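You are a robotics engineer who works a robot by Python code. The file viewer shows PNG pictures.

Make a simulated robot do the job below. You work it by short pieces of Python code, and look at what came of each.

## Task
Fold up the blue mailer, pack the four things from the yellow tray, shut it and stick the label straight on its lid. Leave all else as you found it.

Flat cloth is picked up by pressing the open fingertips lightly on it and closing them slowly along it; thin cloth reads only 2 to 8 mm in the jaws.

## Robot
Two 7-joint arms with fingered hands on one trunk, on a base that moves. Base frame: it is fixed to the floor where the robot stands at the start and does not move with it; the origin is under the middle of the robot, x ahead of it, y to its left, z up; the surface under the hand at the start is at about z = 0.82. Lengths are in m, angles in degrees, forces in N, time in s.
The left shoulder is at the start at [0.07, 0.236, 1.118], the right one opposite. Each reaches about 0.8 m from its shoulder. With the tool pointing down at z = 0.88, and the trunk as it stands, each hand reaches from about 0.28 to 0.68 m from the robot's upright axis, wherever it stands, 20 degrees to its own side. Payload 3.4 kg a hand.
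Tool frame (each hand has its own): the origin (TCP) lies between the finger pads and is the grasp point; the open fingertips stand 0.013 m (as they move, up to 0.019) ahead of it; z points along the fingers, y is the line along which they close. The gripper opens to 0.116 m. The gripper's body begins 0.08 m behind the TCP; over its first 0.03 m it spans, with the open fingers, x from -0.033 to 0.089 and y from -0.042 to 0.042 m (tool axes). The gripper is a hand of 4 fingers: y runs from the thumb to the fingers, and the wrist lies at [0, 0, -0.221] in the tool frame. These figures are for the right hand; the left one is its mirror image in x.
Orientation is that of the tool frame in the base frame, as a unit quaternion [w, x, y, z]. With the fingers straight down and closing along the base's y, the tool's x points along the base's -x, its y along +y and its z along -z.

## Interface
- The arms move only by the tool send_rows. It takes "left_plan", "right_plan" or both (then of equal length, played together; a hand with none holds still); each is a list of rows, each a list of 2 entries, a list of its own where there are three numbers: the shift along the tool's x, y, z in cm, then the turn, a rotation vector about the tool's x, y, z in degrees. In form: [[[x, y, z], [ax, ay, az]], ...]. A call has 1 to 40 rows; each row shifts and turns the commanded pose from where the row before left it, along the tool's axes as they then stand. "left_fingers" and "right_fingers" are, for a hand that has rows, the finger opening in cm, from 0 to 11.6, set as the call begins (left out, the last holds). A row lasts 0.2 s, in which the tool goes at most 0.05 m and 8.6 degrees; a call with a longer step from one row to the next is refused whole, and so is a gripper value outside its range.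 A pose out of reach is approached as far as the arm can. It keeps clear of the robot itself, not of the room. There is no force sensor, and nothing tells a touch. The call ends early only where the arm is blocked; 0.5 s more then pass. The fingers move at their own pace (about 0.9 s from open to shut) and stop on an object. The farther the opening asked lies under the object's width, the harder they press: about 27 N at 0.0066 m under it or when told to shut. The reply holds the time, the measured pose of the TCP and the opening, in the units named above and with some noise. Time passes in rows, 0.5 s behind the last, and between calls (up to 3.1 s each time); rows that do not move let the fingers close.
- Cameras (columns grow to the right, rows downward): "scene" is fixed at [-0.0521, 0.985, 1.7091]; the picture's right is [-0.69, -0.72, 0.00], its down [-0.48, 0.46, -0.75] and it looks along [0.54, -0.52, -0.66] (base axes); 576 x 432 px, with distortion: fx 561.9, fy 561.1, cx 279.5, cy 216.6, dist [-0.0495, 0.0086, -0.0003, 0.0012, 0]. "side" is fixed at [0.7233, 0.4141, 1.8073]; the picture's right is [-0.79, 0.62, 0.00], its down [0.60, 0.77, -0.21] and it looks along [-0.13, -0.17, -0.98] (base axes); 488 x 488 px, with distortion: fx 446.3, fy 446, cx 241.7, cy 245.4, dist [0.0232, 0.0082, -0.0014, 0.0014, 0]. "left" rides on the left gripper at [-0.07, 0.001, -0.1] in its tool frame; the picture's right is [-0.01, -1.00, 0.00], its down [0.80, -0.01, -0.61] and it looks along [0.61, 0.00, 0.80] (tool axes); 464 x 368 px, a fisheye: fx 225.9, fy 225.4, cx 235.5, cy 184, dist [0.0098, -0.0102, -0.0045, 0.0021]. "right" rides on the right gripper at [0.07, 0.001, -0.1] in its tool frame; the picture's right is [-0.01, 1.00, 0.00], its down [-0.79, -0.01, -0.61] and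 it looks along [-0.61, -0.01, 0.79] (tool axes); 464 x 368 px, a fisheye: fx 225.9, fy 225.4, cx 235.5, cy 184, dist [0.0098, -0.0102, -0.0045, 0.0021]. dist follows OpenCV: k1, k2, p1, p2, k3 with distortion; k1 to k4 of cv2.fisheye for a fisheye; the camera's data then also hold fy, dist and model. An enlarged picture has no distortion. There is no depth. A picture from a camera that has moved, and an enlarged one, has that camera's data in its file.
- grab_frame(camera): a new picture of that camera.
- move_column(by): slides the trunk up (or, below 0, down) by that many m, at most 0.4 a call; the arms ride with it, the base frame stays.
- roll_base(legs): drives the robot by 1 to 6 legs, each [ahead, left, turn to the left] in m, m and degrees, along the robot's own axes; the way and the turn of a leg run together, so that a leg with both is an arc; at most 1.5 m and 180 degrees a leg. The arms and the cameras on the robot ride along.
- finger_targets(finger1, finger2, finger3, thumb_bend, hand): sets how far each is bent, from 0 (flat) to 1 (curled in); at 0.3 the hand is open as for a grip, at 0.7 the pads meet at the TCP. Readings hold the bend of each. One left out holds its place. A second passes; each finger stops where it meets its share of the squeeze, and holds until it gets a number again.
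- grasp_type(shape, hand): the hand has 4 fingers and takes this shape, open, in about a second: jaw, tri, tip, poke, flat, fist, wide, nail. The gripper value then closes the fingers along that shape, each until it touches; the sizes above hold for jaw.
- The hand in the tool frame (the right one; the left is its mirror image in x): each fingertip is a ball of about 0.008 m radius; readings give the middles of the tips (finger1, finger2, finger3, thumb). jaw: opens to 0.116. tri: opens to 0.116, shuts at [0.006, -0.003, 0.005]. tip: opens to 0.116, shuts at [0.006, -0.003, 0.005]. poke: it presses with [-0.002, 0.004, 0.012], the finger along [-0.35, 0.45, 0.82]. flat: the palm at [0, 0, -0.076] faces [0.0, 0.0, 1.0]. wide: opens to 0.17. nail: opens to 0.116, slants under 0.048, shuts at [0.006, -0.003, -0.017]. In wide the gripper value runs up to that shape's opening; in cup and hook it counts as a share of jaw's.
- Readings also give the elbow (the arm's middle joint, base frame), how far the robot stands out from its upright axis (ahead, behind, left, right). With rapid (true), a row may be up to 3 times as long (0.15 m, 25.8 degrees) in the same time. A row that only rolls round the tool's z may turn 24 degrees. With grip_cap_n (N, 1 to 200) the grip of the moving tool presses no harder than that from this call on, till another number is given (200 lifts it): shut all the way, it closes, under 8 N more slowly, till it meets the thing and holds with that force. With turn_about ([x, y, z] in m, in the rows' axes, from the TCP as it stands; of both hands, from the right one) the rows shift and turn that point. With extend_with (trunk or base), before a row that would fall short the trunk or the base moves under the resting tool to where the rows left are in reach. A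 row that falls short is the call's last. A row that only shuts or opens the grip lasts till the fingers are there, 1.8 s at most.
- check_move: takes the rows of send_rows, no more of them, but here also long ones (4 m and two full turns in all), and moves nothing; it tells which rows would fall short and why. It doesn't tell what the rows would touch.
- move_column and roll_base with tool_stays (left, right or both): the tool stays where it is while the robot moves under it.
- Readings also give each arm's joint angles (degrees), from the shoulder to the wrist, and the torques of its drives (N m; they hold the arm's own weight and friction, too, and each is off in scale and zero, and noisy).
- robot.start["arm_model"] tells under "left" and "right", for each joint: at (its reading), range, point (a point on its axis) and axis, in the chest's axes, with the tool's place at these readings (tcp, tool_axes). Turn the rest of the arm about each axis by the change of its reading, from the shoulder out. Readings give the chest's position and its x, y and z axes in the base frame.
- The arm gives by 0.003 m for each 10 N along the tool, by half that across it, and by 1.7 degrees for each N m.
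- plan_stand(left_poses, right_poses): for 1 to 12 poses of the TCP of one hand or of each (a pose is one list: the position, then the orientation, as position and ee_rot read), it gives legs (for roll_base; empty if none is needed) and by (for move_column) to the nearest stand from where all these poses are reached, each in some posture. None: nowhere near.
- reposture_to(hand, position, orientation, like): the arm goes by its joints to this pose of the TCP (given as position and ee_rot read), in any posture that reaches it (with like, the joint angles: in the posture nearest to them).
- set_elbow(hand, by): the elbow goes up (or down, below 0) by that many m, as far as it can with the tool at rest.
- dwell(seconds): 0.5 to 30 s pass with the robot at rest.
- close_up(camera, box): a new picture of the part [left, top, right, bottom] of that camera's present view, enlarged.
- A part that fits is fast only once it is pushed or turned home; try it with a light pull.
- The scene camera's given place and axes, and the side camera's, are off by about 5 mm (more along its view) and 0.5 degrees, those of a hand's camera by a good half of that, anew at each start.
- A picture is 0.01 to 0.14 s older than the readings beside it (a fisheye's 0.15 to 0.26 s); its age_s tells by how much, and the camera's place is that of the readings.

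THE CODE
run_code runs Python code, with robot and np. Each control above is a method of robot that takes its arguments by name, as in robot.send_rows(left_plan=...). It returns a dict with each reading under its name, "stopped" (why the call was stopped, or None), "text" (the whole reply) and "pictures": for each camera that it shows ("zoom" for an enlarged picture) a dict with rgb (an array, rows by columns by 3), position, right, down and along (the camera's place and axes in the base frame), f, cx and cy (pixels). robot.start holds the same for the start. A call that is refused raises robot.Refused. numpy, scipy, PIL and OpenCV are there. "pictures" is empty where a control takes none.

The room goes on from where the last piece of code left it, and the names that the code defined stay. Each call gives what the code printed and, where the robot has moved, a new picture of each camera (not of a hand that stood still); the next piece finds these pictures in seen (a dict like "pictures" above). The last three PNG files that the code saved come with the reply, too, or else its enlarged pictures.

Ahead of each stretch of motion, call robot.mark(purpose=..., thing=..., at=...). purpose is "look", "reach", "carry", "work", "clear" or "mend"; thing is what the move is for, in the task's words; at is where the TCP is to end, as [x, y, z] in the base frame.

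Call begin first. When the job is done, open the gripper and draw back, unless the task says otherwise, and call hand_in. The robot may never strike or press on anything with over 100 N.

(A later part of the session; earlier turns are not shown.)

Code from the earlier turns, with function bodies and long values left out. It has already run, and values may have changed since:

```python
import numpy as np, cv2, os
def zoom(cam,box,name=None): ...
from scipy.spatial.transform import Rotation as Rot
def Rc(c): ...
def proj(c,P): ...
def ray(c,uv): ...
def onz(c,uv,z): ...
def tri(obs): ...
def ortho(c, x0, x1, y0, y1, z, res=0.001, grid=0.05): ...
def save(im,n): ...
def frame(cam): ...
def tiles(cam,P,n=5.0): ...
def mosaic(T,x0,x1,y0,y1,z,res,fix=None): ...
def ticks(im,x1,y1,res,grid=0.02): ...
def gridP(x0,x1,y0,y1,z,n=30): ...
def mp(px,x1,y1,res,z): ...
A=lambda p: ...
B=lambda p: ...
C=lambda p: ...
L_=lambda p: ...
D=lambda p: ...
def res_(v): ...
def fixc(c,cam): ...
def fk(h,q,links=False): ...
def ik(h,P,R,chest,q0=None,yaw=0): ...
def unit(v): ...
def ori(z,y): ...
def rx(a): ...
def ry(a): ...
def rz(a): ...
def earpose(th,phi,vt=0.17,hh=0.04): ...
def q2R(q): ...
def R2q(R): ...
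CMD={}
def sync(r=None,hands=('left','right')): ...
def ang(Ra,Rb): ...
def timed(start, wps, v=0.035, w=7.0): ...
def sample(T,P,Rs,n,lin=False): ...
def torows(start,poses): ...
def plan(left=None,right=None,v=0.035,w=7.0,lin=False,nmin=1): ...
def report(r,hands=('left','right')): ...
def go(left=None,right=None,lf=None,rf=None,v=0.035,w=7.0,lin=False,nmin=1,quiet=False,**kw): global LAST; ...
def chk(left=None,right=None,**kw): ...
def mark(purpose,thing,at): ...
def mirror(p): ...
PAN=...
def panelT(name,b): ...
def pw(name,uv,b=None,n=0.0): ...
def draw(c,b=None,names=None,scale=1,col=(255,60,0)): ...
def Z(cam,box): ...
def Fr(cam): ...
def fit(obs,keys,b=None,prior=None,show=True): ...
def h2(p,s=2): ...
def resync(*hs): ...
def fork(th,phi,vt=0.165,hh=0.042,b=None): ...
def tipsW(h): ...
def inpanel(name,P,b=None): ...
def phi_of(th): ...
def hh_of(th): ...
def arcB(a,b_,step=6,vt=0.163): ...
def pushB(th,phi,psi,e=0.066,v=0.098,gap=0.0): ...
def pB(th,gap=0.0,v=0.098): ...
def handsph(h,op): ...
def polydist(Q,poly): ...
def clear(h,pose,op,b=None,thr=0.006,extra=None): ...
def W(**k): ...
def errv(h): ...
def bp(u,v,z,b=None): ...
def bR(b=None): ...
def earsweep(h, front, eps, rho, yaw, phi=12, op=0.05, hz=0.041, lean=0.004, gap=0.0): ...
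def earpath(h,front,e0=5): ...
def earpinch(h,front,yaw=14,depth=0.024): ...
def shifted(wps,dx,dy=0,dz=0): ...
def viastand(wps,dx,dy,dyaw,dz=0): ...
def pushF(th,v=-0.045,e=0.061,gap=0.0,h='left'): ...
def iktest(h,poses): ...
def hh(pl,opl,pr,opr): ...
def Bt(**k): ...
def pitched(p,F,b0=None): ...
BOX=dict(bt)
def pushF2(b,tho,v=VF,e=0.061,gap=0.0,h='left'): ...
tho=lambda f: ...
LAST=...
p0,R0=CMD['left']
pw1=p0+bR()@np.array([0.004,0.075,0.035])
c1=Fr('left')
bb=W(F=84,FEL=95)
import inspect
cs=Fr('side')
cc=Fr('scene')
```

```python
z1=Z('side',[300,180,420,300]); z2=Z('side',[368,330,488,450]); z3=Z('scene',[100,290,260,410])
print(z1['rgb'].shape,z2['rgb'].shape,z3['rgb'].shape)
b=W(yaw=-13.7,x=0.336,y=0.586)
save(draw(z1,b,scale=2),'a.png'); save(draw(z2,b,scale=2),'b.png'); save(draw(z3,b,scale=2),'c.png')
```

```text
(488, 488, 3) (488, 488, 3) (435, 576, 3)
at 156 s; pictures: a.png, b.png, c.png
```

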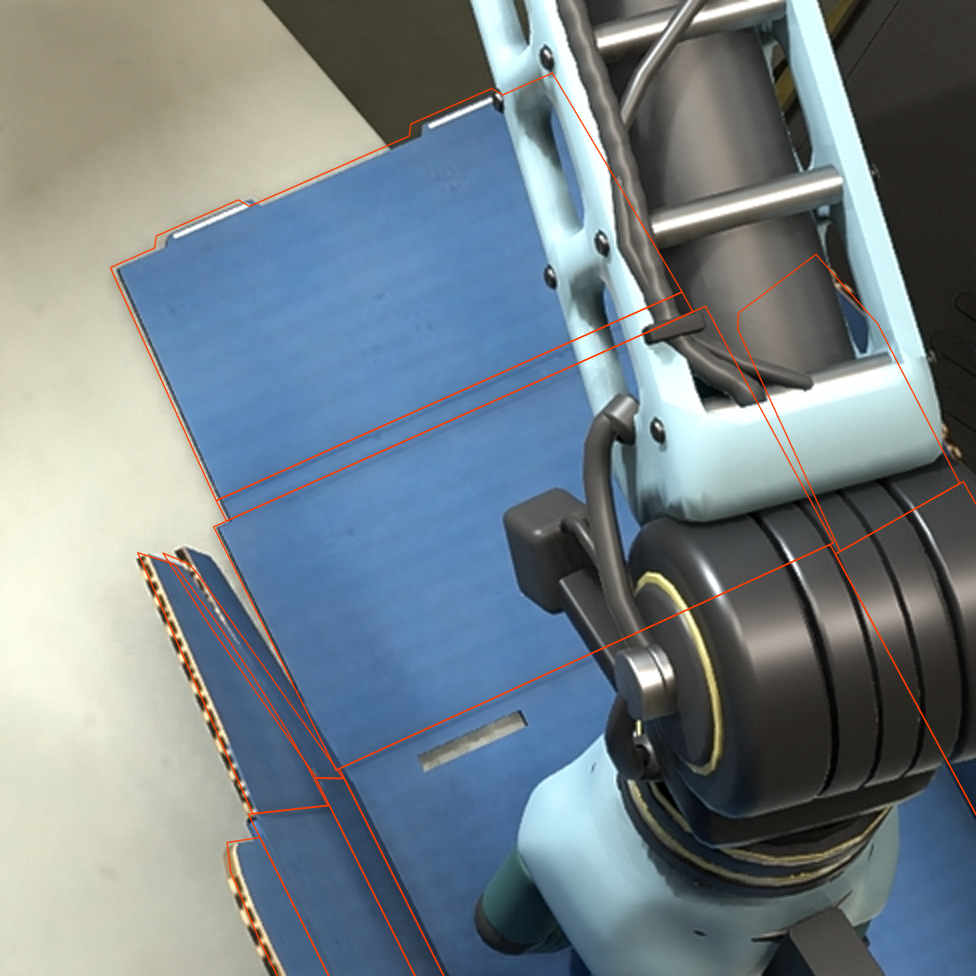

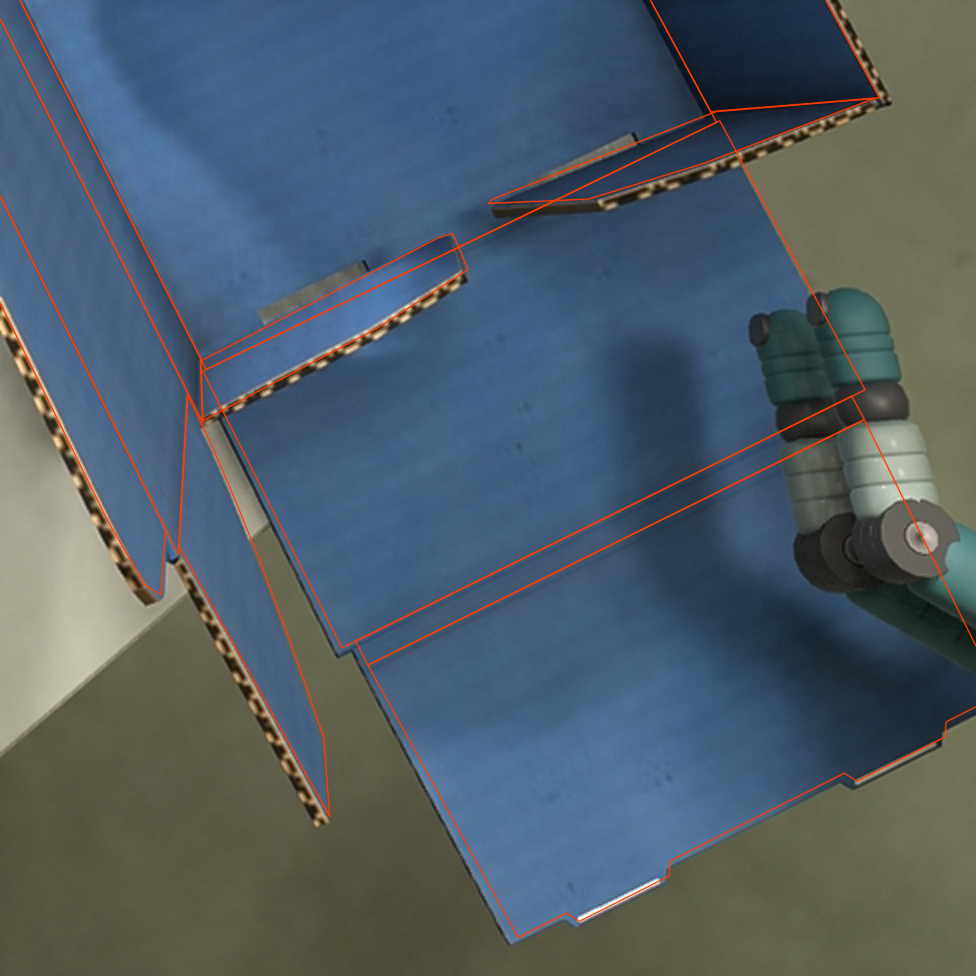

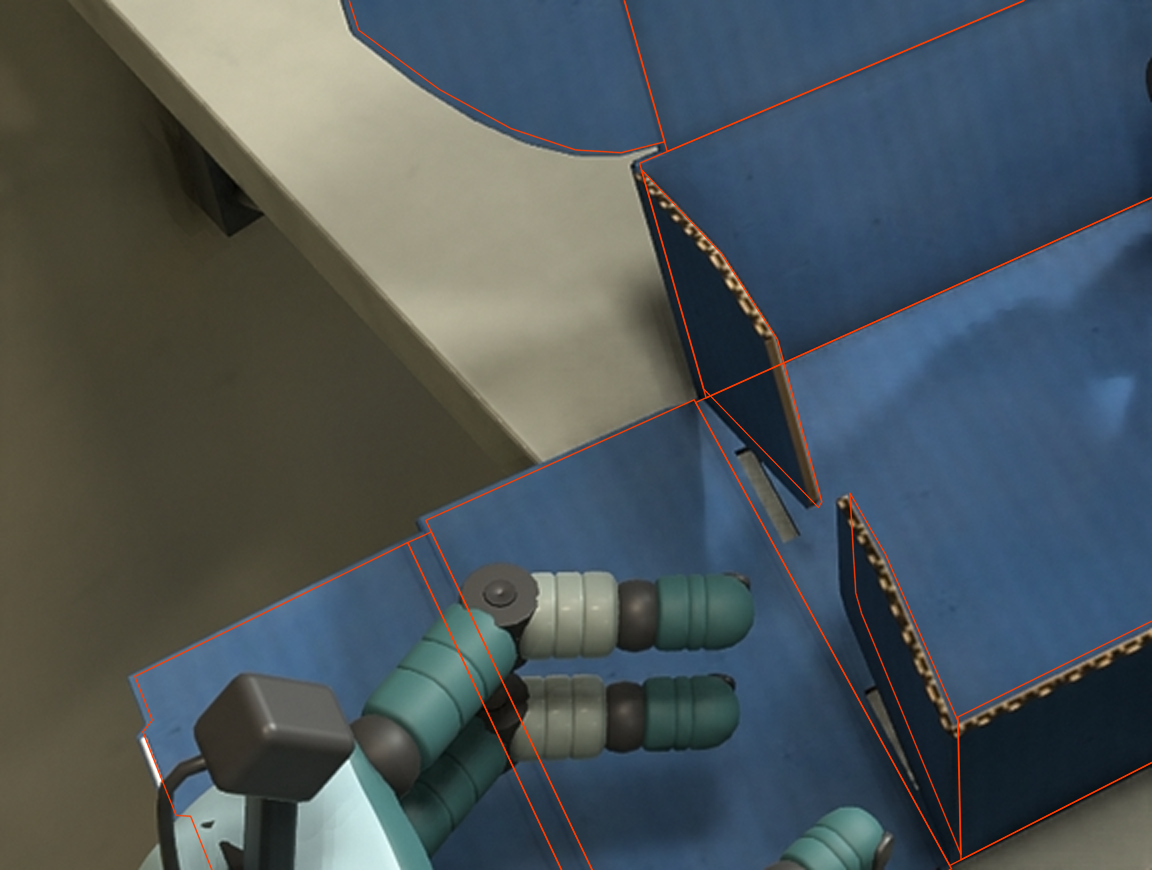

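```python
BOX.update(x=0.3363,y=0.5875,yaw=-13.7,FEL=94.5,BEL=94.5,BER=-3)
def Rb(axis,deg): return Rot.from_rotvec(np.array(axis,float)*np.radians(deg)).as_matrix()
def wallpose(h,tv,tz,pitch,op=0.06,u=0.09,yaw=0,lean=0,b=None):
    # inner (+y) pair centre at (u,sv*tv,tz); camera toward -u; yaw>0 swings the wrist toward the front
    sv=1 if h=='left' else -1; c,s=np.cos(np.radians(pitch)),np.sin(np.radians(pitch))
    z=np.array([0,-sv*c,-s]); y=np.array([0,-sv*s,c]); R=ori(z,y)
    R=R@Rb([0,1,0],sv*yaw)
    R=bR(b)@R
    return bp(u,sv*tv,tz,b)-R@np.array([0,op/2+0.008,0.005]),R
def arc1(al,rad=0.14,off=0.0095):
    a=np.radians(al); return 0.1182+rad*np.cos(a)+off*np.sin(a), rad*np.sin(a)-off*np.cos(a)
def arc2(be,rad=0.06,off=0.0095):
    # strip turned be/2, inner wall be
    s=np.radians(be/2); a=np.radians(be); hv,hz=0.1182-0.0064*np.sin(s),0.075+0.0064*np.cos(s)
    return hv-rad*np.sin(a)+off*np.cos(a), hz+rad*np.cos(a)+off*np.sin(a)
def floorpose(h,u,v,dz=0.0,tilt=15,camin=True,b=None):
    sv=1 if h=='left' else -1; t=np.radians(tilt)
    z=np.array([0,-sv*np.sin(t),-np.cos(t)]); R=bR(b)@ori(z,[1 if camin else -1,0,0])
    return bp(u,v,0.0197+dz,b),R
def holdB(op=0.026,yaw=18,pitch=25,v=-0.078,Bd=86,dz=0.0):
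    y,f=np.radians([yaw,pitch]); z=np.array([np.sin(y)*np.cos(f),np.cos(y)*np.cos(f),-np.sin(f)])
    R=ori(z,[np.cos(y),-np.sin(y),0]); T=np.array([[0.019,op/2+0.008,0.005],[-0.019,op/2+0.008,0.005],[-0.019,-op/2-0.008,0.005],[0.019,-op/2-0.008,0.005]])@R.T
    p=np.array([0,v,0.009+dz-T[2,2]]); n=np.array([np.sin(np.radians(Bd)),0,-np.cos(np.radians(Bd))])
    d=((p+T[:2]-[0.153,0,0])@n).min(); p[0]+=(0.009-d)/n[0]
    return (bp(*p),bR()@R),p+T
def standtest(h,poses,x,y,hd,dz=0,q=None,show=True):
    q=LAST[h+'_joint angles'] if q is None else q; ch=np.array([x+0.004,y,1.1185+dz]); out=[]
    for p in poses:
        q,e1,e2=ik(h,p[0],p[1],ch,q,hd); P,RT_,pts,ax=fk(h,q,True); pts=pts@rz(hd).T+ch; out.append(e1)
        if show: print(np.round(p[0],3),np.round(q),round(e1,1),'elbow',np.round(pts[3],2),'wrist',np.round(pts[5],2))
    return q
Lw=[wallpose('left',*arc1(a),p,yaw=yw,u=0.085) for a,p,yw in[(-5,15,20),(20,20,20),(45,40,15),(70,60,10),(90,80,0)]]+[wallpose('left',*arc2(be),90,u=0.085) for be in(45,90)]+[wallpose('left',0.103,0.02,90,op=0.008,u=0.085)]
Rr=[earsweep('right',True,-8,0.058,14,gap=0.016),earsweep('right',True,70,0.05,10),earpinch('right',True,0,0.025),earsweep('right',False,-8,0.058,-3,gap=0.016),holdB()[0]]
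print(np.round(holdB()[1],3), clear('right',holdB()[0],0.026,W(B=86,BER=158,FER=95),thr=0.01))
for st in[(-0.03,0.58,-5)]:
    print(st); standtest('left',[floorpose('left',0.0765,0.01)]+Lw,*st); standtest('right',Rr,*st,q=[40,40,-40,100,0,-60,0])
print(np.round(tipsW('right'),3),inpanel('base',tipsW('right')).round(3))
```

```text
[[ 0.168 -0.073  0.043]
 [ 0.163 -0.088  0.009]
 [ 0.123 -0.075  0.009]
 [ 0.128 -0.06   0.043]] ['base/f3tip 0', 'B/f2mid -0', 'lid/f1kn 9', 'FER/f3kn 9', 'BER/thtip -4', 'DR/f1prox 3', 'table/f2tip 2']
(-0.03, 0.58, -5)
[0.413 0.579 0.841] [ 60.  31. -66. 102.  75. -89.  56.] 0.0 elbow [0.29 0.9  1.01] wrist [0.43 0.63 1.06]
[0.481 0.831 0.764] [  23.   42.  -22.   49.  126.  -88. -115.] 0.0 elbow [0.18 0.97 0.94] wrist [0.46 1.04 0.82]
[0.481 0.83  0.826] [  15.   46.   -8.   70.  119.  -85. -101.] 0.0 elbow [0.16 1.   0.94] wrist [0.45 1.04 0.9 ]
[0.477 0.813 0.888] [ 22.  60. -16.  91. 110. -80. -84.] 0.0 elbow [0.16 1.03 0.99] wrist [0.46 0.99 1.03]
[0.468 0.772 0.935] [ 52.  65. -43. 104. 101. -83. -64.] 0.0 elbow [0.2  1.04 1.05] wrist [0.46 0.89 1.12]
[0.458 0.729 0.96 ] [ 97.  53. -89. 101. 103. -90. -50.] 0.0 elbow [0.26 0.99 1.14] wrist [0.47 0.77 1.18]
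[0.447 0.682 0.957] [106.  41. -99. 102. 102. -89. -39.] 0.0 elbow [0.29 0.95 1.18] wrist [0.45 0.68 1.18]
[0.441 0.656 0.916] [100.  37. -98. 102.  97. -86. -35.] 0.0 elbow [0.31 0.93 1.15] wrist [0.44 0.66 1.14]
[0.446 0.679 0.846] [ 88.  41. -96. 102.  87. -83. -37.] 0.0 elbow [0.3  0.94 1.11] wrist [0.45 0.68 1.07]
[0.229 0.443 0.864] [-51.  12.  16. 141.  96. -69.   6.] 0.0 elbow [-0.17  0.29  0.93] wrist [0.13 0.25 0.91]
[0.31  0.45  0.864] [-29.  29.   4. 129.  98. -59.  16.] 0.0 elbow [-0.08  0.21  0.89] wrist [0.22 0.25 0.91]
[0.316 0.5   0.862] [-14.  36. -12. 123. 101. -57.  17.] 0.0 elbow [-0.02  0.18  0.89] wrist [0.26 0.29 0.91]
[0.512 0.367 0.864] [ 35.  30. -20.  59. 113. -84.   1.] 0.0 elbow [0.17 0.2  0.94] wrist [0.47 0.15 0.91]
[0.457 0.478 0.85 ] [ 14.  40. -30. 111.  79. -43.  50.] 0.0 elbow [0.08 0.17 0.91] wrist [0.35 0.31 0.94]
[[0.424 0.511 0.833]
 [0.435 0.547 0.841]
 [0.444 0.545 0.841]
 [0.433 0.509 0.834]] [[ 0.104 -0.054  0.012]
 [ 0.105 -0.016  0.019]
 [ 0.115 -0.016  0.019]
 [ 0.113 -0.053  0.013]]
at 156 s; pictures: none, as the robot has not moved
```

```python
Rw=[wallpose('right',*arc1(a),p,yaw=yw,u=u) for a,p,yw,u in[(-5,15,10,0.0),(20,20,10,0.04),(45,40,10,0.07),(70,60,10,0.08),(90,80,0,0.08)]]+[wallpose('right',*arc2(be),90,u=0.08) for be in(45,90)]+[wallpose('right',0.103,0.02,90,op=0.008,u=0.08)]
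for st in[(-0.055,0.59,-3),(-0.05,0.60,2)]:
    print(st); standtest('left',[floorpose('left',0.0765,0.01)]+Lw,*st); standtest('right',Rr+Rw,*st,q=[40,40,-40,100,0,-60,0])
print([clear('right',p,0.06,W(B=86,BER=95,FER=95)) for p in Rw[:1]])
```

```text
(-0.055, 0.59, -3)
[0.413 0.579 0.841] [ 62.  23. -67.  92.  74. -89.  51.] 0.0 elbow [0.27 0.89 1.01] wrist [0.43 0.63 1.06]
[0.481 0.831 0.764] [  36.   36.  -29.   34.  123.  -91. -118.] 0.0 elbow [0.19 0.96 0.95] wrist [0.46 1.04 0.82]
[0.481 0.83  0.826] [  26.   41.  -14.   61.  114.  -87. -101.] 0.0 elbow [0.16 0.99 0.94] wrist [0.45 1.04 0.9 ]
[0.477 0.813 0.888] [ 34.  53. -25.  83. 107. -82. -84.] 0.0 elbow [0.16 1.02 0.99] wrist [0.46 0.99 1.03]
[0.468 0.772 0.935] [ 58.  56. -48.  95.  98. -86. -65.] 0.0 elbow [0.2  1.03 1.05] wrist [0.46 0.89 1.12]
[0.458 0.729 0.96 ] [ 99.  44. -92.  91. 105. -88. -54.] 0.0 elbow [0.25 0.98 1.15] wrist [0.47 0.77 1.18]
[0.447 0.682 0.957] [104.  33. -99.  91. 102. -89. -43.] 0.0 elbow [0.27 0.93 1.18] wrist [0.45 0.68 1.18]
[0.441 0.656 0.916] [ 99.  29. -98.  92.  98. -86. -39.] 0.0 elbow [0.28 0.92 1.15] wrist [0.44 0.66 1.14]
[0.446 0.679 0.846] [ 88.  33. -96.  92.  88. -83. -42.] 0.0 elbow [0.28 0.93 1.11] wrist [0.45 0.68 1.07]
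[0.229 0.443 0.864] [-47.  13.  18. 138.  97. -69.   9.] 0.0 elbow [-0.17  0.29  0.92] wrist [0.13 0.25 0.91]
[0.31  0.45  0.864] [-26.  28.   6. 125.  99. -61.  17.] 0.0 elbow [-0.08  0.22  0.89] wrist [0.22 0.25 0.91]
[0.316 0.5   0.862] [-13.  34.  -8. 120. 102. -60.  17.] 0.0 elbow [-0.03  0.2   0.89] wrist [0.26 0.29 0.91]
[0.512 0.367 0.864] [ 40.  29. -19.  50. 112. -87.  -3.] 0.0 elbow [0.18 0.22 0.95] wrist [0.47 0.15 0.91]
[0.457 0.478 0.85 ] [ 14.  39. -25. 107.  81. -46.  46.] 0.0 elbow [0.07 0.18 0.91] wrist [0.35 0.31 0.94]
[0.271 0.324 0.764] [ -36.   48.    8.  101.  132.  -62. -111.] 0.0 elbow [-0.09  0.15  0.96] wrist [0.18 0.13 0.82]
[0.31  0.315 0.826] [-27.  38.  20. 109. 111. -73. -87.] 0.0 elbow [-0.08  0.18  0.92] wrist [0.22 0.13 0.9 ]
[0.344 0.326 0.888] [-18.  56.  17. 122.  98. -70. -59.] 0.0 elbow [-0.03  0.12  0.97] wrist [0.27 0.17 1.03]
[0.363 0.364 0.935] [ 36.  74. -31. 128.  91. -72. -31.] 0.0 elbow [0.06 0.09 1.06] wrist [0.3  0.27 1.12]
[0.375 0.407 0.96 ] [100.  54. -91. 113. 102. -85. -20.] 0.0 elbow [0.17 0.13 1.15] wrist [0.37 0.37 1.18]
[0.386 0.454 0.957] [106.  37. -99. 104. 103. -88. -13.] 0.0 elbow [0.22 0.2  1.18] wrist [0.39 0.45 1.18]
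[0.392 0.479 0.916] [100.  32. -99. 102.  98. -85. -11.] 0.0 elbow [0.24 0.22 1.16] wrist [0.39 0.48 1.14]
[0.387 0.457 0.846] [ 89.  36. -98. 104.  87. -82. -11.] 0.0 elbow [0.23 0.2  1.11] wrist [0.39 0.46 1.07]
(-0.05, 0.6, 2)
[0.413 0.579 0.841] [ 71.  16. -77.  85.  80. -84.  50.] 0.0 elbow [0.27 0.89 1.04] wrist [0.43 0.63 1.06]
[0.481 0.831 0.764] [  44.   29.  -40.   28.  127.  -90. -120.] 0.0 elbow [0.2  0.96 0.96] wrist [0.46 1.04 0.82]
[0.481 0.83  0.826] [  34.   37.  -24.   58.  115.  -85. -101.] 0.0 elbow [0.16 1.   0.95] wrist [0.45 1.04 0.9 ]
[0.477 0.813 0.888] [ 43.  46. -34.  80. 105. -82. -83.] 0.0 elbow [0.16 1.03 0.99] wrist [0.46 0.99 1.03]
[0.468 0.772 0.935] [ 67.  48. -58.  91.  99. -83. -65.] 0.0 elbow [0.2  1.03 1.06] wrist [0.46 0.89 1.12]
[0.458 0.729 0.96 ] [ 98.  34. -91.  85. 104. -89. -54.] 0.0 elbow [0.25 0.98 1.15] wrist [0.47 0.77 1.18]
[0.447 0.682 0.957] [104.  23. -98.  85. 103. -89. -45.] 0.0 elbow [0.27 0.93 1.18] wrist [0.45 0.68 1.18]
[0.441 0.656 0.916] [ 98.  20. -98.  85.  98. -86. -41.] 0.0 elbow [0.28 0.91 1.15] wrist [0.44 0.66 1.14]
[0.446 0.679 0.846] [ 88.  23. -96.  85.  89. -83. -43.] 0.0 elbow [0.27 0.93 1.11] wrist [0.45 0.68 1.07]
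[0.229 0.443 0.864] [-52.   5.  27. 139. 101. -74.   4.] 0.0 elbow [-0.17  0.32  0.93] wrist [0.13 0.25 0.91]
[0.31  0.45  0.864] [-33.  21.  18. 128. 100. -68.  14.] 0.0 elbow [-0.08  0.26  0.89] wrist [0.22 0.25 0.91]
[0.316 0.5   0.862] [-24.  31.   4. 124. 102. -63.  15.] 0.0 elbow [-0.03  0.22  0.89] wrist [0.26 0.29 0.91]
[0.512 0.367 0.864] [ 31.  36. -12.  58. 115. -87.  -1.] 0.0 elbow [0.17 0.21 0.94] wrist [0.47 0.15 0.91]
[0.457 0.478 0.85 ] [  3.  44. -16. 112.  84. -44.  45.] 0.0 elbow [0.08 0.18 0.92] wrist [0.35 0.31 0.94]
[0.271 0.324 0.764] [ -39.   29.   26.  102.  117.  -77. -105.] 0.0 elbow [-0.09  0.22  0.92] wrist [0.18 0.13 0.82]
[0.31  0.315 0.826] [-31.  28.  33. 110. 108. -82. -87.] 0.0 elbow [-0.07  0.22  0.9 ] wrist [0.22 0.13 0.9 ]
[0.344 0.326 0.888] [-28.  45.  33. 125.  96. -78. -61.] 0.0 elbow [-0.03  0.16  0.94] wrist [0.27 0.17 1.03]
[0.363 0.364 0.935] [-12.  77.  17. 132.  93. -72. -34.] 0.0 elbow [0.06 0.1  1.06] wrist [0.3  0.27 1.12]
[0.375 0.407 0.96 ] [-37. 125.  41. 119. 118. -67. -27.] 0.0 elbow [0.16 0.16 1.24] wrist [0.37 0.37 1.18]
[0.386 0.454 0.957] [-50. 140.  54. 112. 116. -74. -16.] 0.0 elbow [0.22 0.21 1.25] wrist [0.39 0.45 1.18]
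[0.392 0.479 0.916] [-57. 145.  56. 109. 112. -70. -12.] 0.0 elbow [0.24 0.23 1.23] wrist [0.39 0.48 1.14]
[0.387 0.457 0.846] [-62. 143.  48. 112. 104. -60. -11.] 0.0 elbow [0.25 0.23 1.21] wrist [0.39 0.46 1.07]
[['IR/f2mid 3']]
at 156 s; pictures: none, as the robot has not moved
```

```python
def handR(h,pitch,yaw,roll,b=None):
    sv=1 if h=='left' else -1; y,f=np.radians([yaw,pitch]); z=np.array([np.sin(y)*np.cos(f),-sv*np.cos(y)*np.cos(f),-np.sin(f)])
    return bR(b)@ori(z,[np.cos(y),sv*np.sin(y),0])@Rb([0,0,1],roll)
def ang(A,B): return np.degrees(Rot.from_matrix(A.T@B).magnitude())
print([ (r,round(ang(CMD['right'][1],handR('right',75,0,r)))) for r in(180,90,-90)], [ (r,np.round(bR().T@handR('right',75,0,r)[:,0],2)) for r in(90,-90)])
def pathclear(h,wps,op,b=None,thr=0.008,start=None,step=1,extra=None):
    s=CMD[h]; 
    if start is not None: CMD[h]=start
    try: PS,RW,n=plan(**{h:wps})
    finally: CMD[h]=s
    for i,p in enumerate(PS[h]):
        if i%step: continue
        c=clear(h,p,op,b,thr,extra)
        if c: print(h,i,np.round(inpanel('base',p[0],b),3),c)
    return PS[h]
print(inpanel('base',CMD['left'][0]).round(3),inpanel('base',CMD['right'][0]).round(3))
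```

```text
[(180, 1), (90, 89), (-90, 91)] [(90, array([1., 0., 0.])), (-90, array([-1.,  0.,  0.]))]
[0.002 0.162 0.076] [ 0.11  -0.038  0.008]
at 156 s; pictures: none, as the robot has not moved
```

```python
resync('left')
Lwp=[(CMD['left'][0]+[-0.005,-0.005,0.035],handR('left',30,0,0)),(np.array([0.349,0.696,0.955]),rz(18)@handR('left',62,0,0))]
Rwp=[(bp(0.10,-0.042,0.06),handR('right',75,0,-178)),(bp(0.075,-0.06,0.115),handR('right',75,0,-150)),(bp(0.04,-0.08,0.135),handR('right',72,0,-115))]
pl=pathclear('left',Lwp,0.05); pr=pathclear('right',Rwp,0.0)
r=chk(left=Lwp,right=Rwp)
print(hh(pl[-1],0.02,pr[-1],0.02))
```

```text
11 every row is in reach
left fingertips at the last pose, as now bent (base frame): [[0.383, 0.681, 0.961], [0.38, 0.714, 0.942], [0.315, 0.708, 0.942], [0.317, 0.675, 0.961]]
right fingertips at the last pose, as now bent (base frame): [[0.337, 0.506, 0.957], [0.375, 0.512, 0.959], [0.377, 0.503, 0.957], [0.34, 0.497, 0.954]]
('f1tip', 'f2mid', 138)
at 156 s; pictures: scene, side
```

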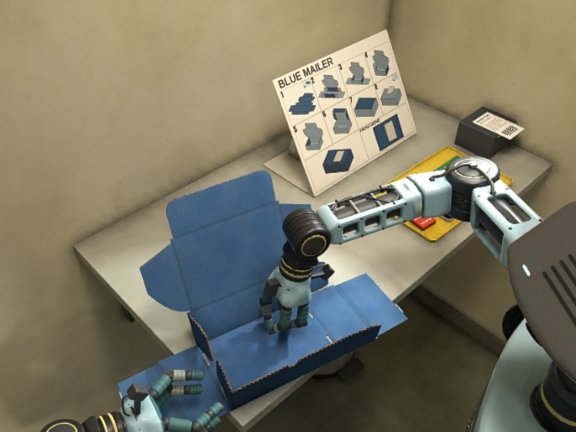

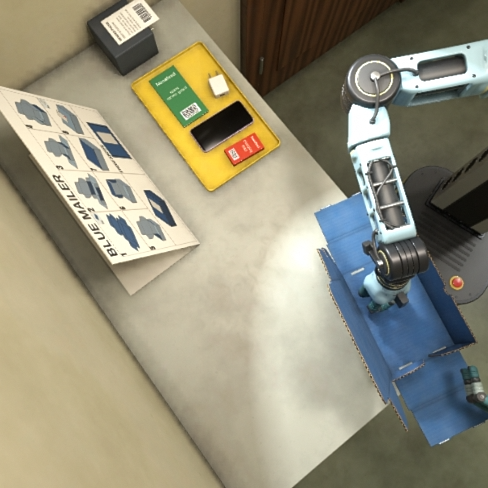

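```python
mark('clear','blue mailer',Rwp[-1][0])
go(left=Lwp,right=Rwp,lf=0,rf=5)
mark('reach','blue mailer',bp(0.0765,0.01,0.135))
r=robot.roll_base(legs=[[0.047,0.025,-18.6]]); LAST=r; sync(r); print(r['stopped'],r['robot x, y, heading'],r['left_position'],r['right_position'],r['left_joint angles'],r['right_joint angles'],r['chest position'])
print(inpanel('base',CMD['left'][0]).round(3),inpanel('base',CMD['right'][0]).round(3))
cs=Fr('side'); save(draw(cs,scale=2),'a.png')
```

```text
rows 11
t 160.0 stopped None
  left [0.3489 0.6952 0.9544] err mm [-0.1 -0.8 -0.6] deg [-0.3 -0.1  0.2] open 0.0 q [59, 19, -44, 96, 80, -102, 50]
  right [0.358  0.5025 0.9614] err mm [1.8 2.2 4.9] deg [-0.4  0.   0.3] open 0.0492 q [92, 69, -81, 127, 97, -80, -27]
None [-0.0454, 0.5915, -1.1] [0.412, 0.5841, 0.9558] [0.3599, 0.3977, 0.9615] [58.9, 19.4, -44.5, 95.5, 79.5, -101.7, 50.3] [91.6, 69.2, -81.3, 126.8, 96.8, -80.2, -26.7] [-0.0449, 0.5906, 1.1212]
[0.074 0.015 0.134] [ 0.068 -0.179  0.14 ]
at 161 s; pictures: scene, right, left, side, a.png
```

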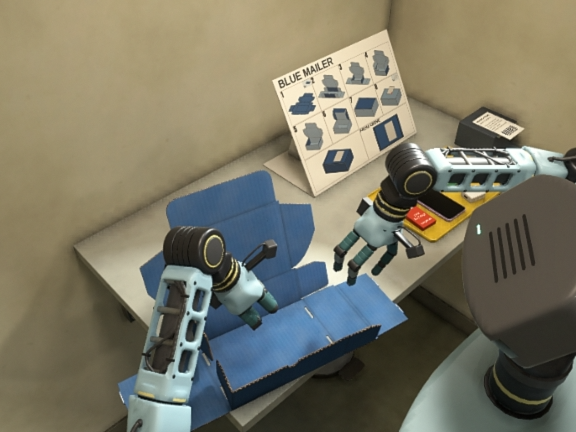

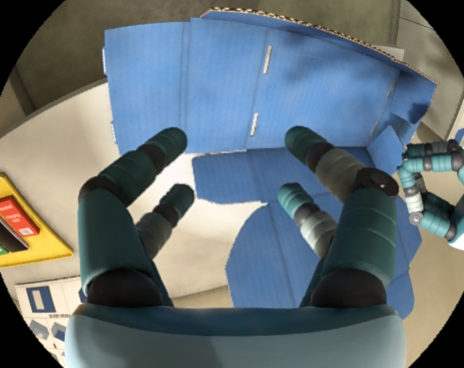

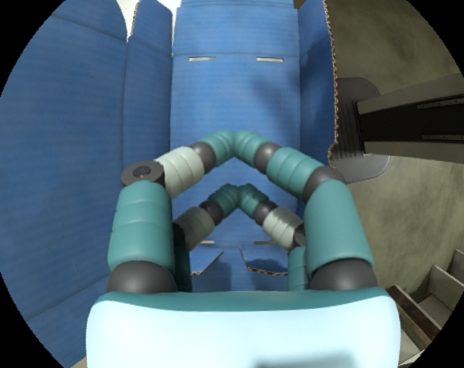

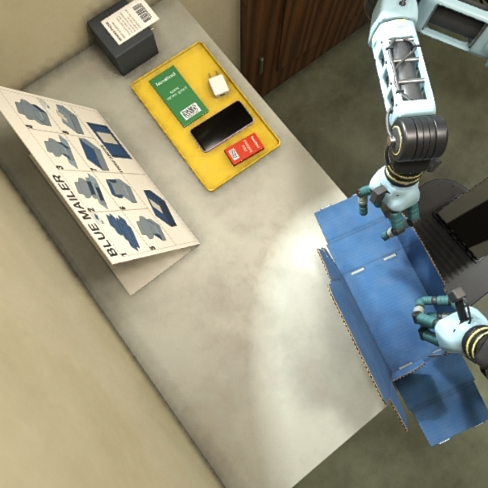

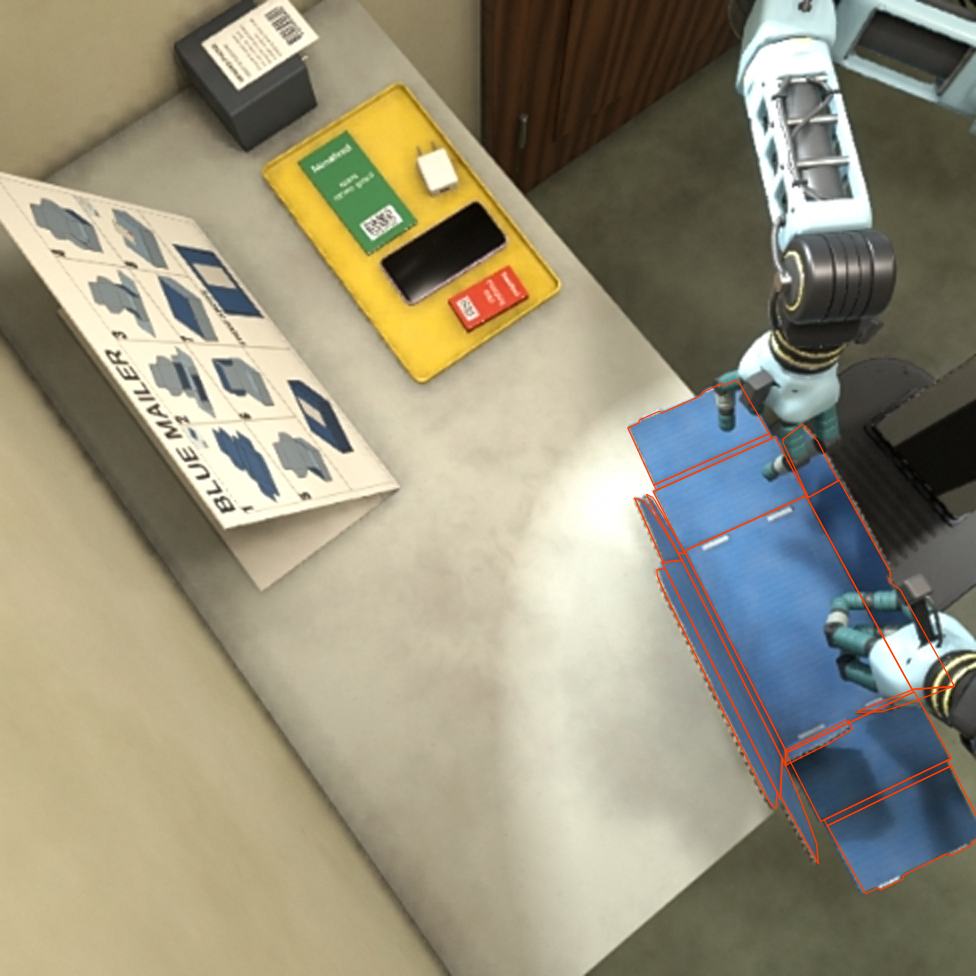

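```python
E0=earsweep('right',True,-8,0.058,14,lean=0.004,gap=0.016); print(inpanel('base',E0[0]).round(3))
Lwp=[floorpose('left',0.0765,0.0,0.03),floorpose('left',0.0765,0.0,0.004)+(0.012,),floorpose('left',0.0765,0.0,-0.011)+(0.005,)]
Rwp=[(bp(-0.01,-0.19,0.135),handR('right',52,5,-75)),(bp(-0.07,-0.185,0.09),handR('right',28,10,-28)),E0]
pl=pathclear('left',Lwp,0.0); pr=pathclear('right',Rwp,0.05)
r=chk(left=Lwp,right=Rwp)
sw=[earsweep('right',True,e,rho,yw,lean=0.003) for e,rho,yw in[(5,.056,14),(35,.054,14),(65,.051,12),(95,.048,8),(120,.045,4),(145,.042,0)]]
for p,e in zip(sw,(5,35,65,95,120,145)): print(e,inpanel('base',p[0]).round(3),clear('right',p,0.05,W(FER=e)),hh(Lwp[-1],0,p,0.05))
p=earpinch('right',True,0,0.025); print(clear('right',p,0.05,W(FER=145)),clear('right',p,0.003,W(FER=173)),hh(Lwp[-1],0,p,0.05))
print(LAST['right_joint angles']); iktest('right',Rwp+sw+[p])
```

```text
[-0.07  -0.166  0.042]
left 4 [ 0.077 -0.     0.023] ['base/f2tip 4', 'table/f2tip 6']
left 5 [ 0.077 -0.     0.016] ['base/f2tip -3', 'table/f2tip -0']
left 6 [ 0.077 -0.     0.011] ['base/f2tip -8', 'table/f2tip -5']
left 7 [ 0.077 -0.     0.009] ['base/f2tip -8', 'table/f2tip -8']
18 right hand would fall short: row 6, 7, 8, 9, 10 (row 6: joint 4 at its end (1 is at the shoulder); short by 0.007 m and 3.0 degrees; another posture of the arm reaches the last pose; with extend_with the robot looks for a place from which the rows are in reach)
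left fingertips at the last pose, as now bent (base frame): [[0.414, 0.549, 0.832], [0.42, 0.585, 0.821], [0.412, 0.587, 0.821], [0.405, 0.552, 0.831]]
right fingertips at the last pose, as now bent (base frame): [[0.263, 0.434, 0.881], [0.259, 0.427, 0.844], [0.201, 0.458, 0.844], [0.205, 0.465, 0.88]]
5 [-0.04  -0.169  0.042] ['FER/f1mid -5'] ('cam', 'f1tip', 139)
35 [-0.013 -0.161  0.042] ['FER/f1tip -6'] ('cam', 'f1tip', 121)
65 [ 0.006 -0.143  0.042] ['FER/f1tip -5'] ('cam', 'f1tip', 100)
95 [ 0.012 -0.12   0.042] ['F/thtip 4', 'FER/f1tip -4'] ('cam', 'f1tip', 80)
120 [ 0.007 -0.103  0.042] ['FER/f1tip -2'] ('thkn', 'f1tip', 70)
145 [-0.005 -0.091  0.042] ['FER/f1tip 0'] ('thkn', 'f1tip', 57)
['FER/f1tip 4'] ['F/thtip -7', 'FER/thtip -3'] ('thkn', 'f1tip', 55)
[91.6, 69.2, -81.3, 126.8, 96.8, -80.2, -26.7]
[0.282 0.405 0.956] [ 38. 101. -38. 144. 116. -50. -19.] 0.5 elbow [0.01 0.08 1.16] wrist [0.24 0.28 1.13]
[0.224 0.424 0.912] [ 100.  118. -131.  144.  129.  -40.  -18.] 16.7 elbow [-0.09  0.1   1.08] wrist [0.17 0.23 1.  ]
[0.229 0.443 0.864] [  94.  112. -147.  141.  164.  -25.  -39.] 7.7 elbow [-0.07  0.09  1.09] wrist [0.13 0.25 0.93]
[0.257 0.433 0.864] [  99.  109. -147.  138.  164.  -25.  -34.] 8.9 elbow [-0.06  0.09  1.09] wrist [0.16 0.24 0.93]
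[0.286 0.434 0.864] [ 104.  104. -147.  136.  164.  -23.  -28.] 13.2 elbow [-0.03  0.08  1.09] wrist [0.18 0.24 0.94]
[0.308 0.447 0.864] [ 107.   97. -147.  135.  164.  -19.  -23.] 19.3 elbow [0.   0.08 1.09] wrist [0.21 0.25 0.95]
[0.32  0.468 0.864] [-14.  72. -24. 125. 151. -26. -16.] 0.0 elbow [0.01 0.1  1.02] wrist [0.24 0.27 0.91]
[0.319 0.486 0.864] [-15.  59. -17. 123. 127. -36.   3.] 0.0 elbow [0.   0.12 0.97] wrist [0.25 0.28 0.91]
[0.31  0.5   0.864] [-16.  48. -12. 123. 113. -48.  11.] 0.0 elbow [-0.01  0.15  0.93] wrist [0.26 0.29 0.91]
[0.316 0.5   0.862] [-17.  40.  -8. 122. 107. -54.  14.] 0.0 elbow [-0.02  0.18  0.91] wrist [0.26 0.29 0.91]
at 161 s; pictures: scene, side
```

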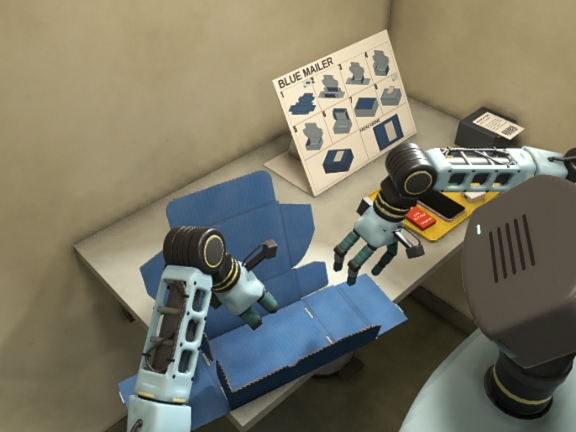

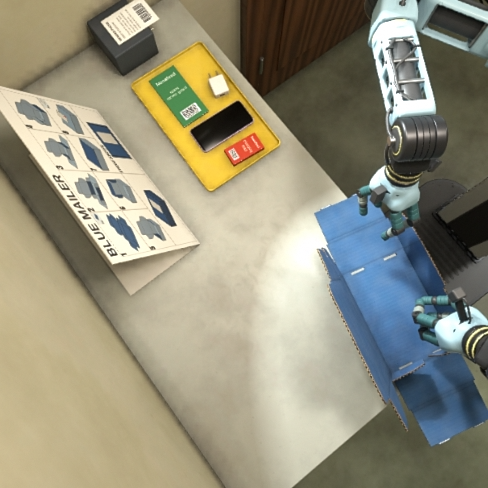

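```python
E0=earsweep('right',True,-8,0.058,3,lean=0.005,gap=0.006); print(inpanel('base',E0[0]).round(3))
Rwp=[(bp(0.06,-0.205,0.115),handR('right',48,0,-75)),(bp(0.02,-0.225,0.075),handR('right',24,0,-30)),(bp(-0.04,-0.215,0.05),handR('right',13,1,-5)),(bp(-0.062,-0.195,0.043),handR('right',12,2,0)),E0]
pr=pathclear('right',Rwp,0.05)
sw=[earsweep('right',True,e,rho,yw,lean=0.005) for e,rho,yw in[(5,.056,4),(35,.054,5),(65,.051,5),(95,.048,4),(120,.045,2),(145,.042,0)]]
for p,e in zip(sw,(5,35,65,95,120,145)): print(e,inpanel('base',p[0]).round(3),clear('right',p,0.05,W(FER=e)))
r=chk(right=Rwp+sw); iktest('right',Rwp+sw)
```

```text
[-0.061 -0.174  0.042]
right 17 [-0.061 -0.174  0.042] ['FER/f1mid 4']
5 [-0.042 -0.174  0.042] ['FER/f1mid -4']
35 [-0.015 -0.167  0.042] ['FER/f1tip -3']
65 [ 0.004 -0.147  0.042] ['FER/f1tip -4']
95 [ 0.01  -0.123  0.042] ['FER/f1tip -4']
120 [ 0.005 -0.104  0.042] ['FER/f1tip -3']
145 [-0.007 -0.091  0.042] ['FER/f1tip -1']
22 every row is in reach
right fingertips at the last pose, as now bent (base frame): [[0.344, 0.5, 0.881], [0.342, 0.493, 0.844], [0.278, 0.508, 0.844], [0.279, 0.516, 0.88]]
[0.346 0.374 0.936] [ 32.  87. -35. 125. 117. -59. -35.] 0.0 elbow [0.05 0.08 1.11] wrist [0.31 0.23 1.1 ]
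[0.302 0.364 0.896] [  74.   99. -102.  122.  156.  -46.  -42.] 0.0 elbow [-0.    0.08  1.12] wrist [0.25 0.17 0.99]
[0.247 0.388 0.872] [  95.  105. -137.  126.  164.  -47.  -37.] 0.0 elbow [-0.04  0.08  1.1 ] wrist [0.19 0.18 0.92]
[0.23  0.413 0.864] [  98.  106. -145.  129.  164.  -42.  -36.] 0.0 elbow [-0.04  0.09  1.09] wrist [0.17 0.2  0.91]
[0.236 0.433 0.864] [ 100.  104. -147.  133.  164.  -36.  -35.] 3.3 elbow [-0.04  0.08  1.09] wrist [0.17 0.23 0.92]
[0.254 0.428 0.864] [ 102.  103. -147.  131.  164.  -35.  -33.] 5.6 elbow [-0.03  0.08  1.09] wrist [0.19 0.22 0.92]
[0.283 0.429 0.864] [ 106.   99. -147.  130.  164.  -32.  -28.] 11.2 elbow [-0.01  0.08  1.09] wrist [0.21 0.22 0.93]
[0.306 0.444 0.864] [ 109.   94. -147.  131.  164.  -27.  -23.] 18.3 elbow [0.01 0.08 1.1 ] wrist [0.23 0.24 0.95]
[0.317 0.466 0.864] [-11.  71. -25. 123. 149. -32. -14.] 0.0 elbow [0.02 0.1  1.02] wrist [0.25 0.26 0.91]
[0.317 0.485 0.864] [-14.  59. -18. 122. 128. -38.   2.] 0.0 elbow [0.   0.12 0.97] wrist [0.26 0.28 0.91]
[0.308 0.501 0.864] [-16.  50. -13. 123. 115. -46.  10.] 0.0 elbow [-0.01  0.15  0.94] wrist [0.26 0.29 0.91]
at 161 s; pictures: scene, side
```

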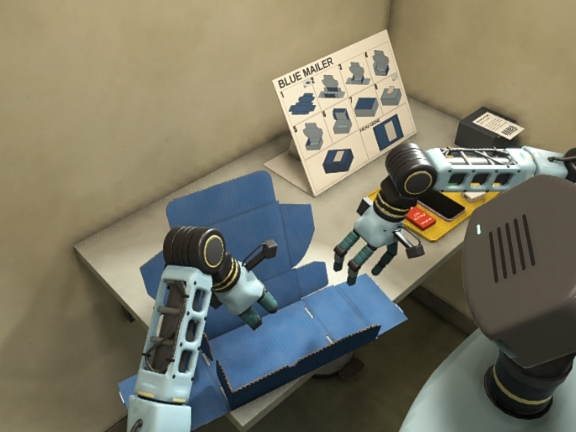

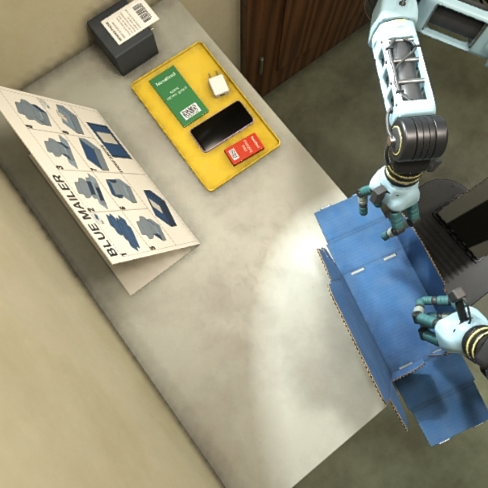

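```python
mark('reach','front right ear of the blue mailer',E0[0])
go(left=Lwp,right=Rwp)
print(LAST['right_elbow'],inpanel('base',tipsW('left')).round(3),inpanel('base',tipsW('right')).round(3))
z1=Z('side',[310,150,470,310]); save(draw(z1,scale=2),'a.png')
```

```text
rows 18
t 167.5 stopped None
  left [0.411  0.5685 0.8407] err mm [ 0.4 -0.9 10.5] deg [ 0.5 -0.6 -0.1] open 0.0 q [55, 15, -58, 90, 64, -96, 49]
  right [0.2352 0.4324 0.864 ] err mm [-0.6 -0.8  0.5] deg [ 0.1 -0.2  0.1] open 0.0492 q [-44, 29, 19, 131, 111, -69, 5]
[-0.1285, 0.2198, 0.9314] [[ 0.084 -0.021  0.021]
 [ 0.082  0.016  0.012]
 [ 0.074  0.017  0.011]
 [ 0.075 -0.019  0.021]] [[-0.029 -0.167  0.06 ]
 [-0.029 -0.175  0.023]
 [-0.094 -0.172  0.023]
 [-0.094 -0.165  0.059]]
at 167 s; pictures: scene, right, left, side, a.png
```

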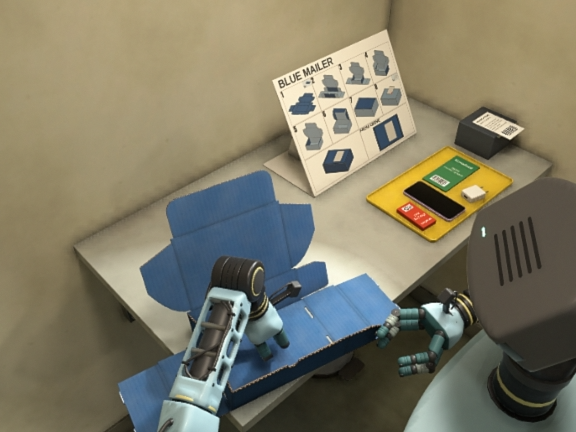

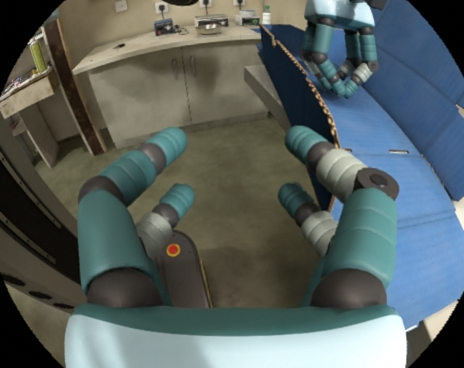

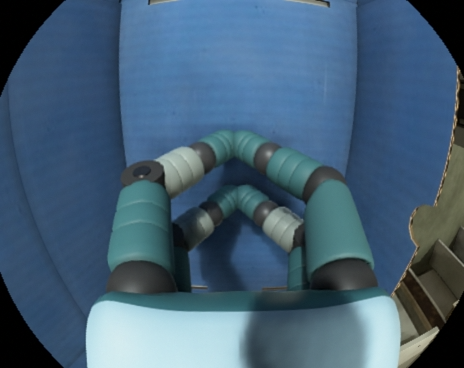

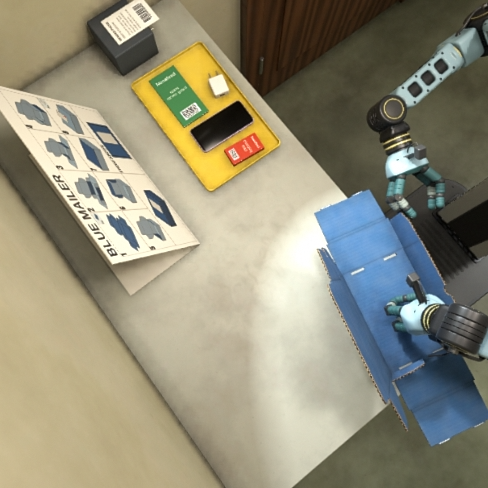

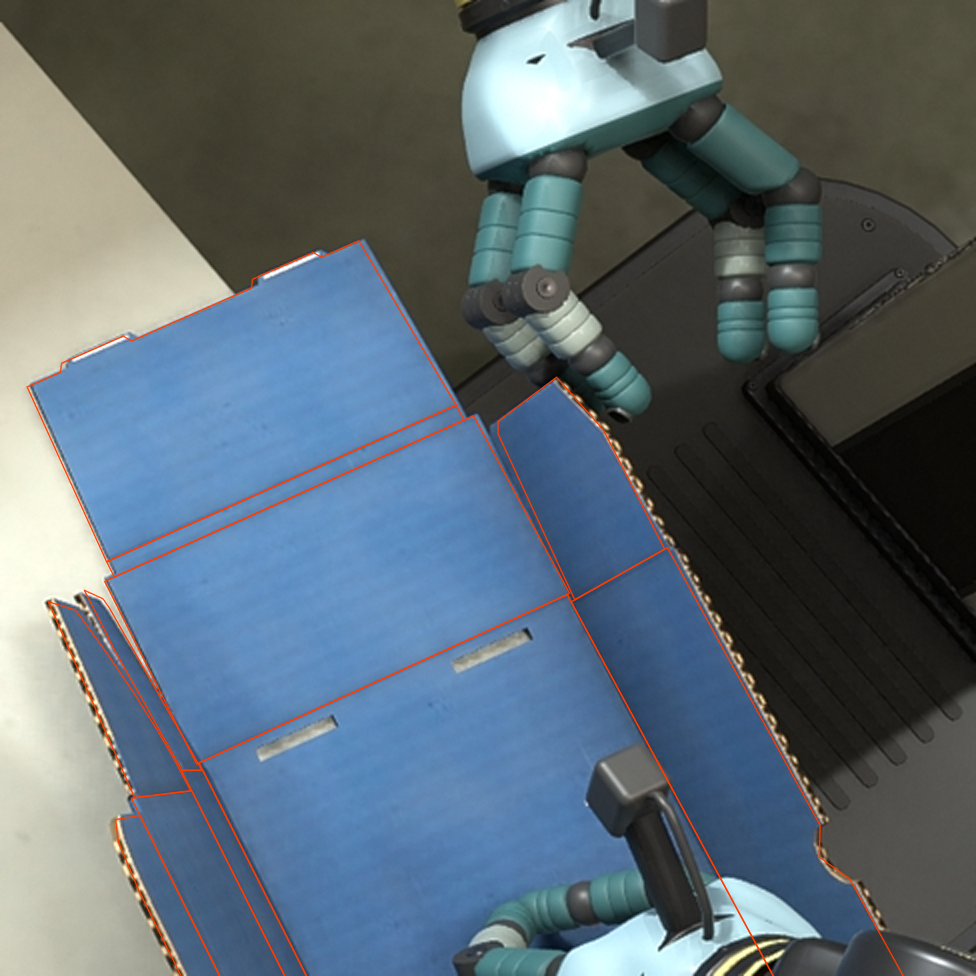

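```python
mark('work','front right ear of the blue mailer',sw[-1][0])
go(right=sw,v=0.014)
z1=Z('side',[310,190,470,350]); save(draw(z1,W(FER=148,F=88),scale=2),'a.png')
```

```text
rows 10
t 170.0 stopped None
  left [0.4111 0.5685 0.8406] err mm [ 0.5 -0.9 10.4] deg [ 0.5 -0.6 -0.1] open 0.0 q [55, 15, -58, 90, 64, -96, 49]
  right [0.3105 0.4992 0.8641] err mm [ 2.1 -1.6  0.6] deg [ 0.1  0.1 -0.2] open 0.0498 q [-19, 32, -3, 122, 101, -62, 16]
at 170 s; pictures: scene, right, side, a.png
```

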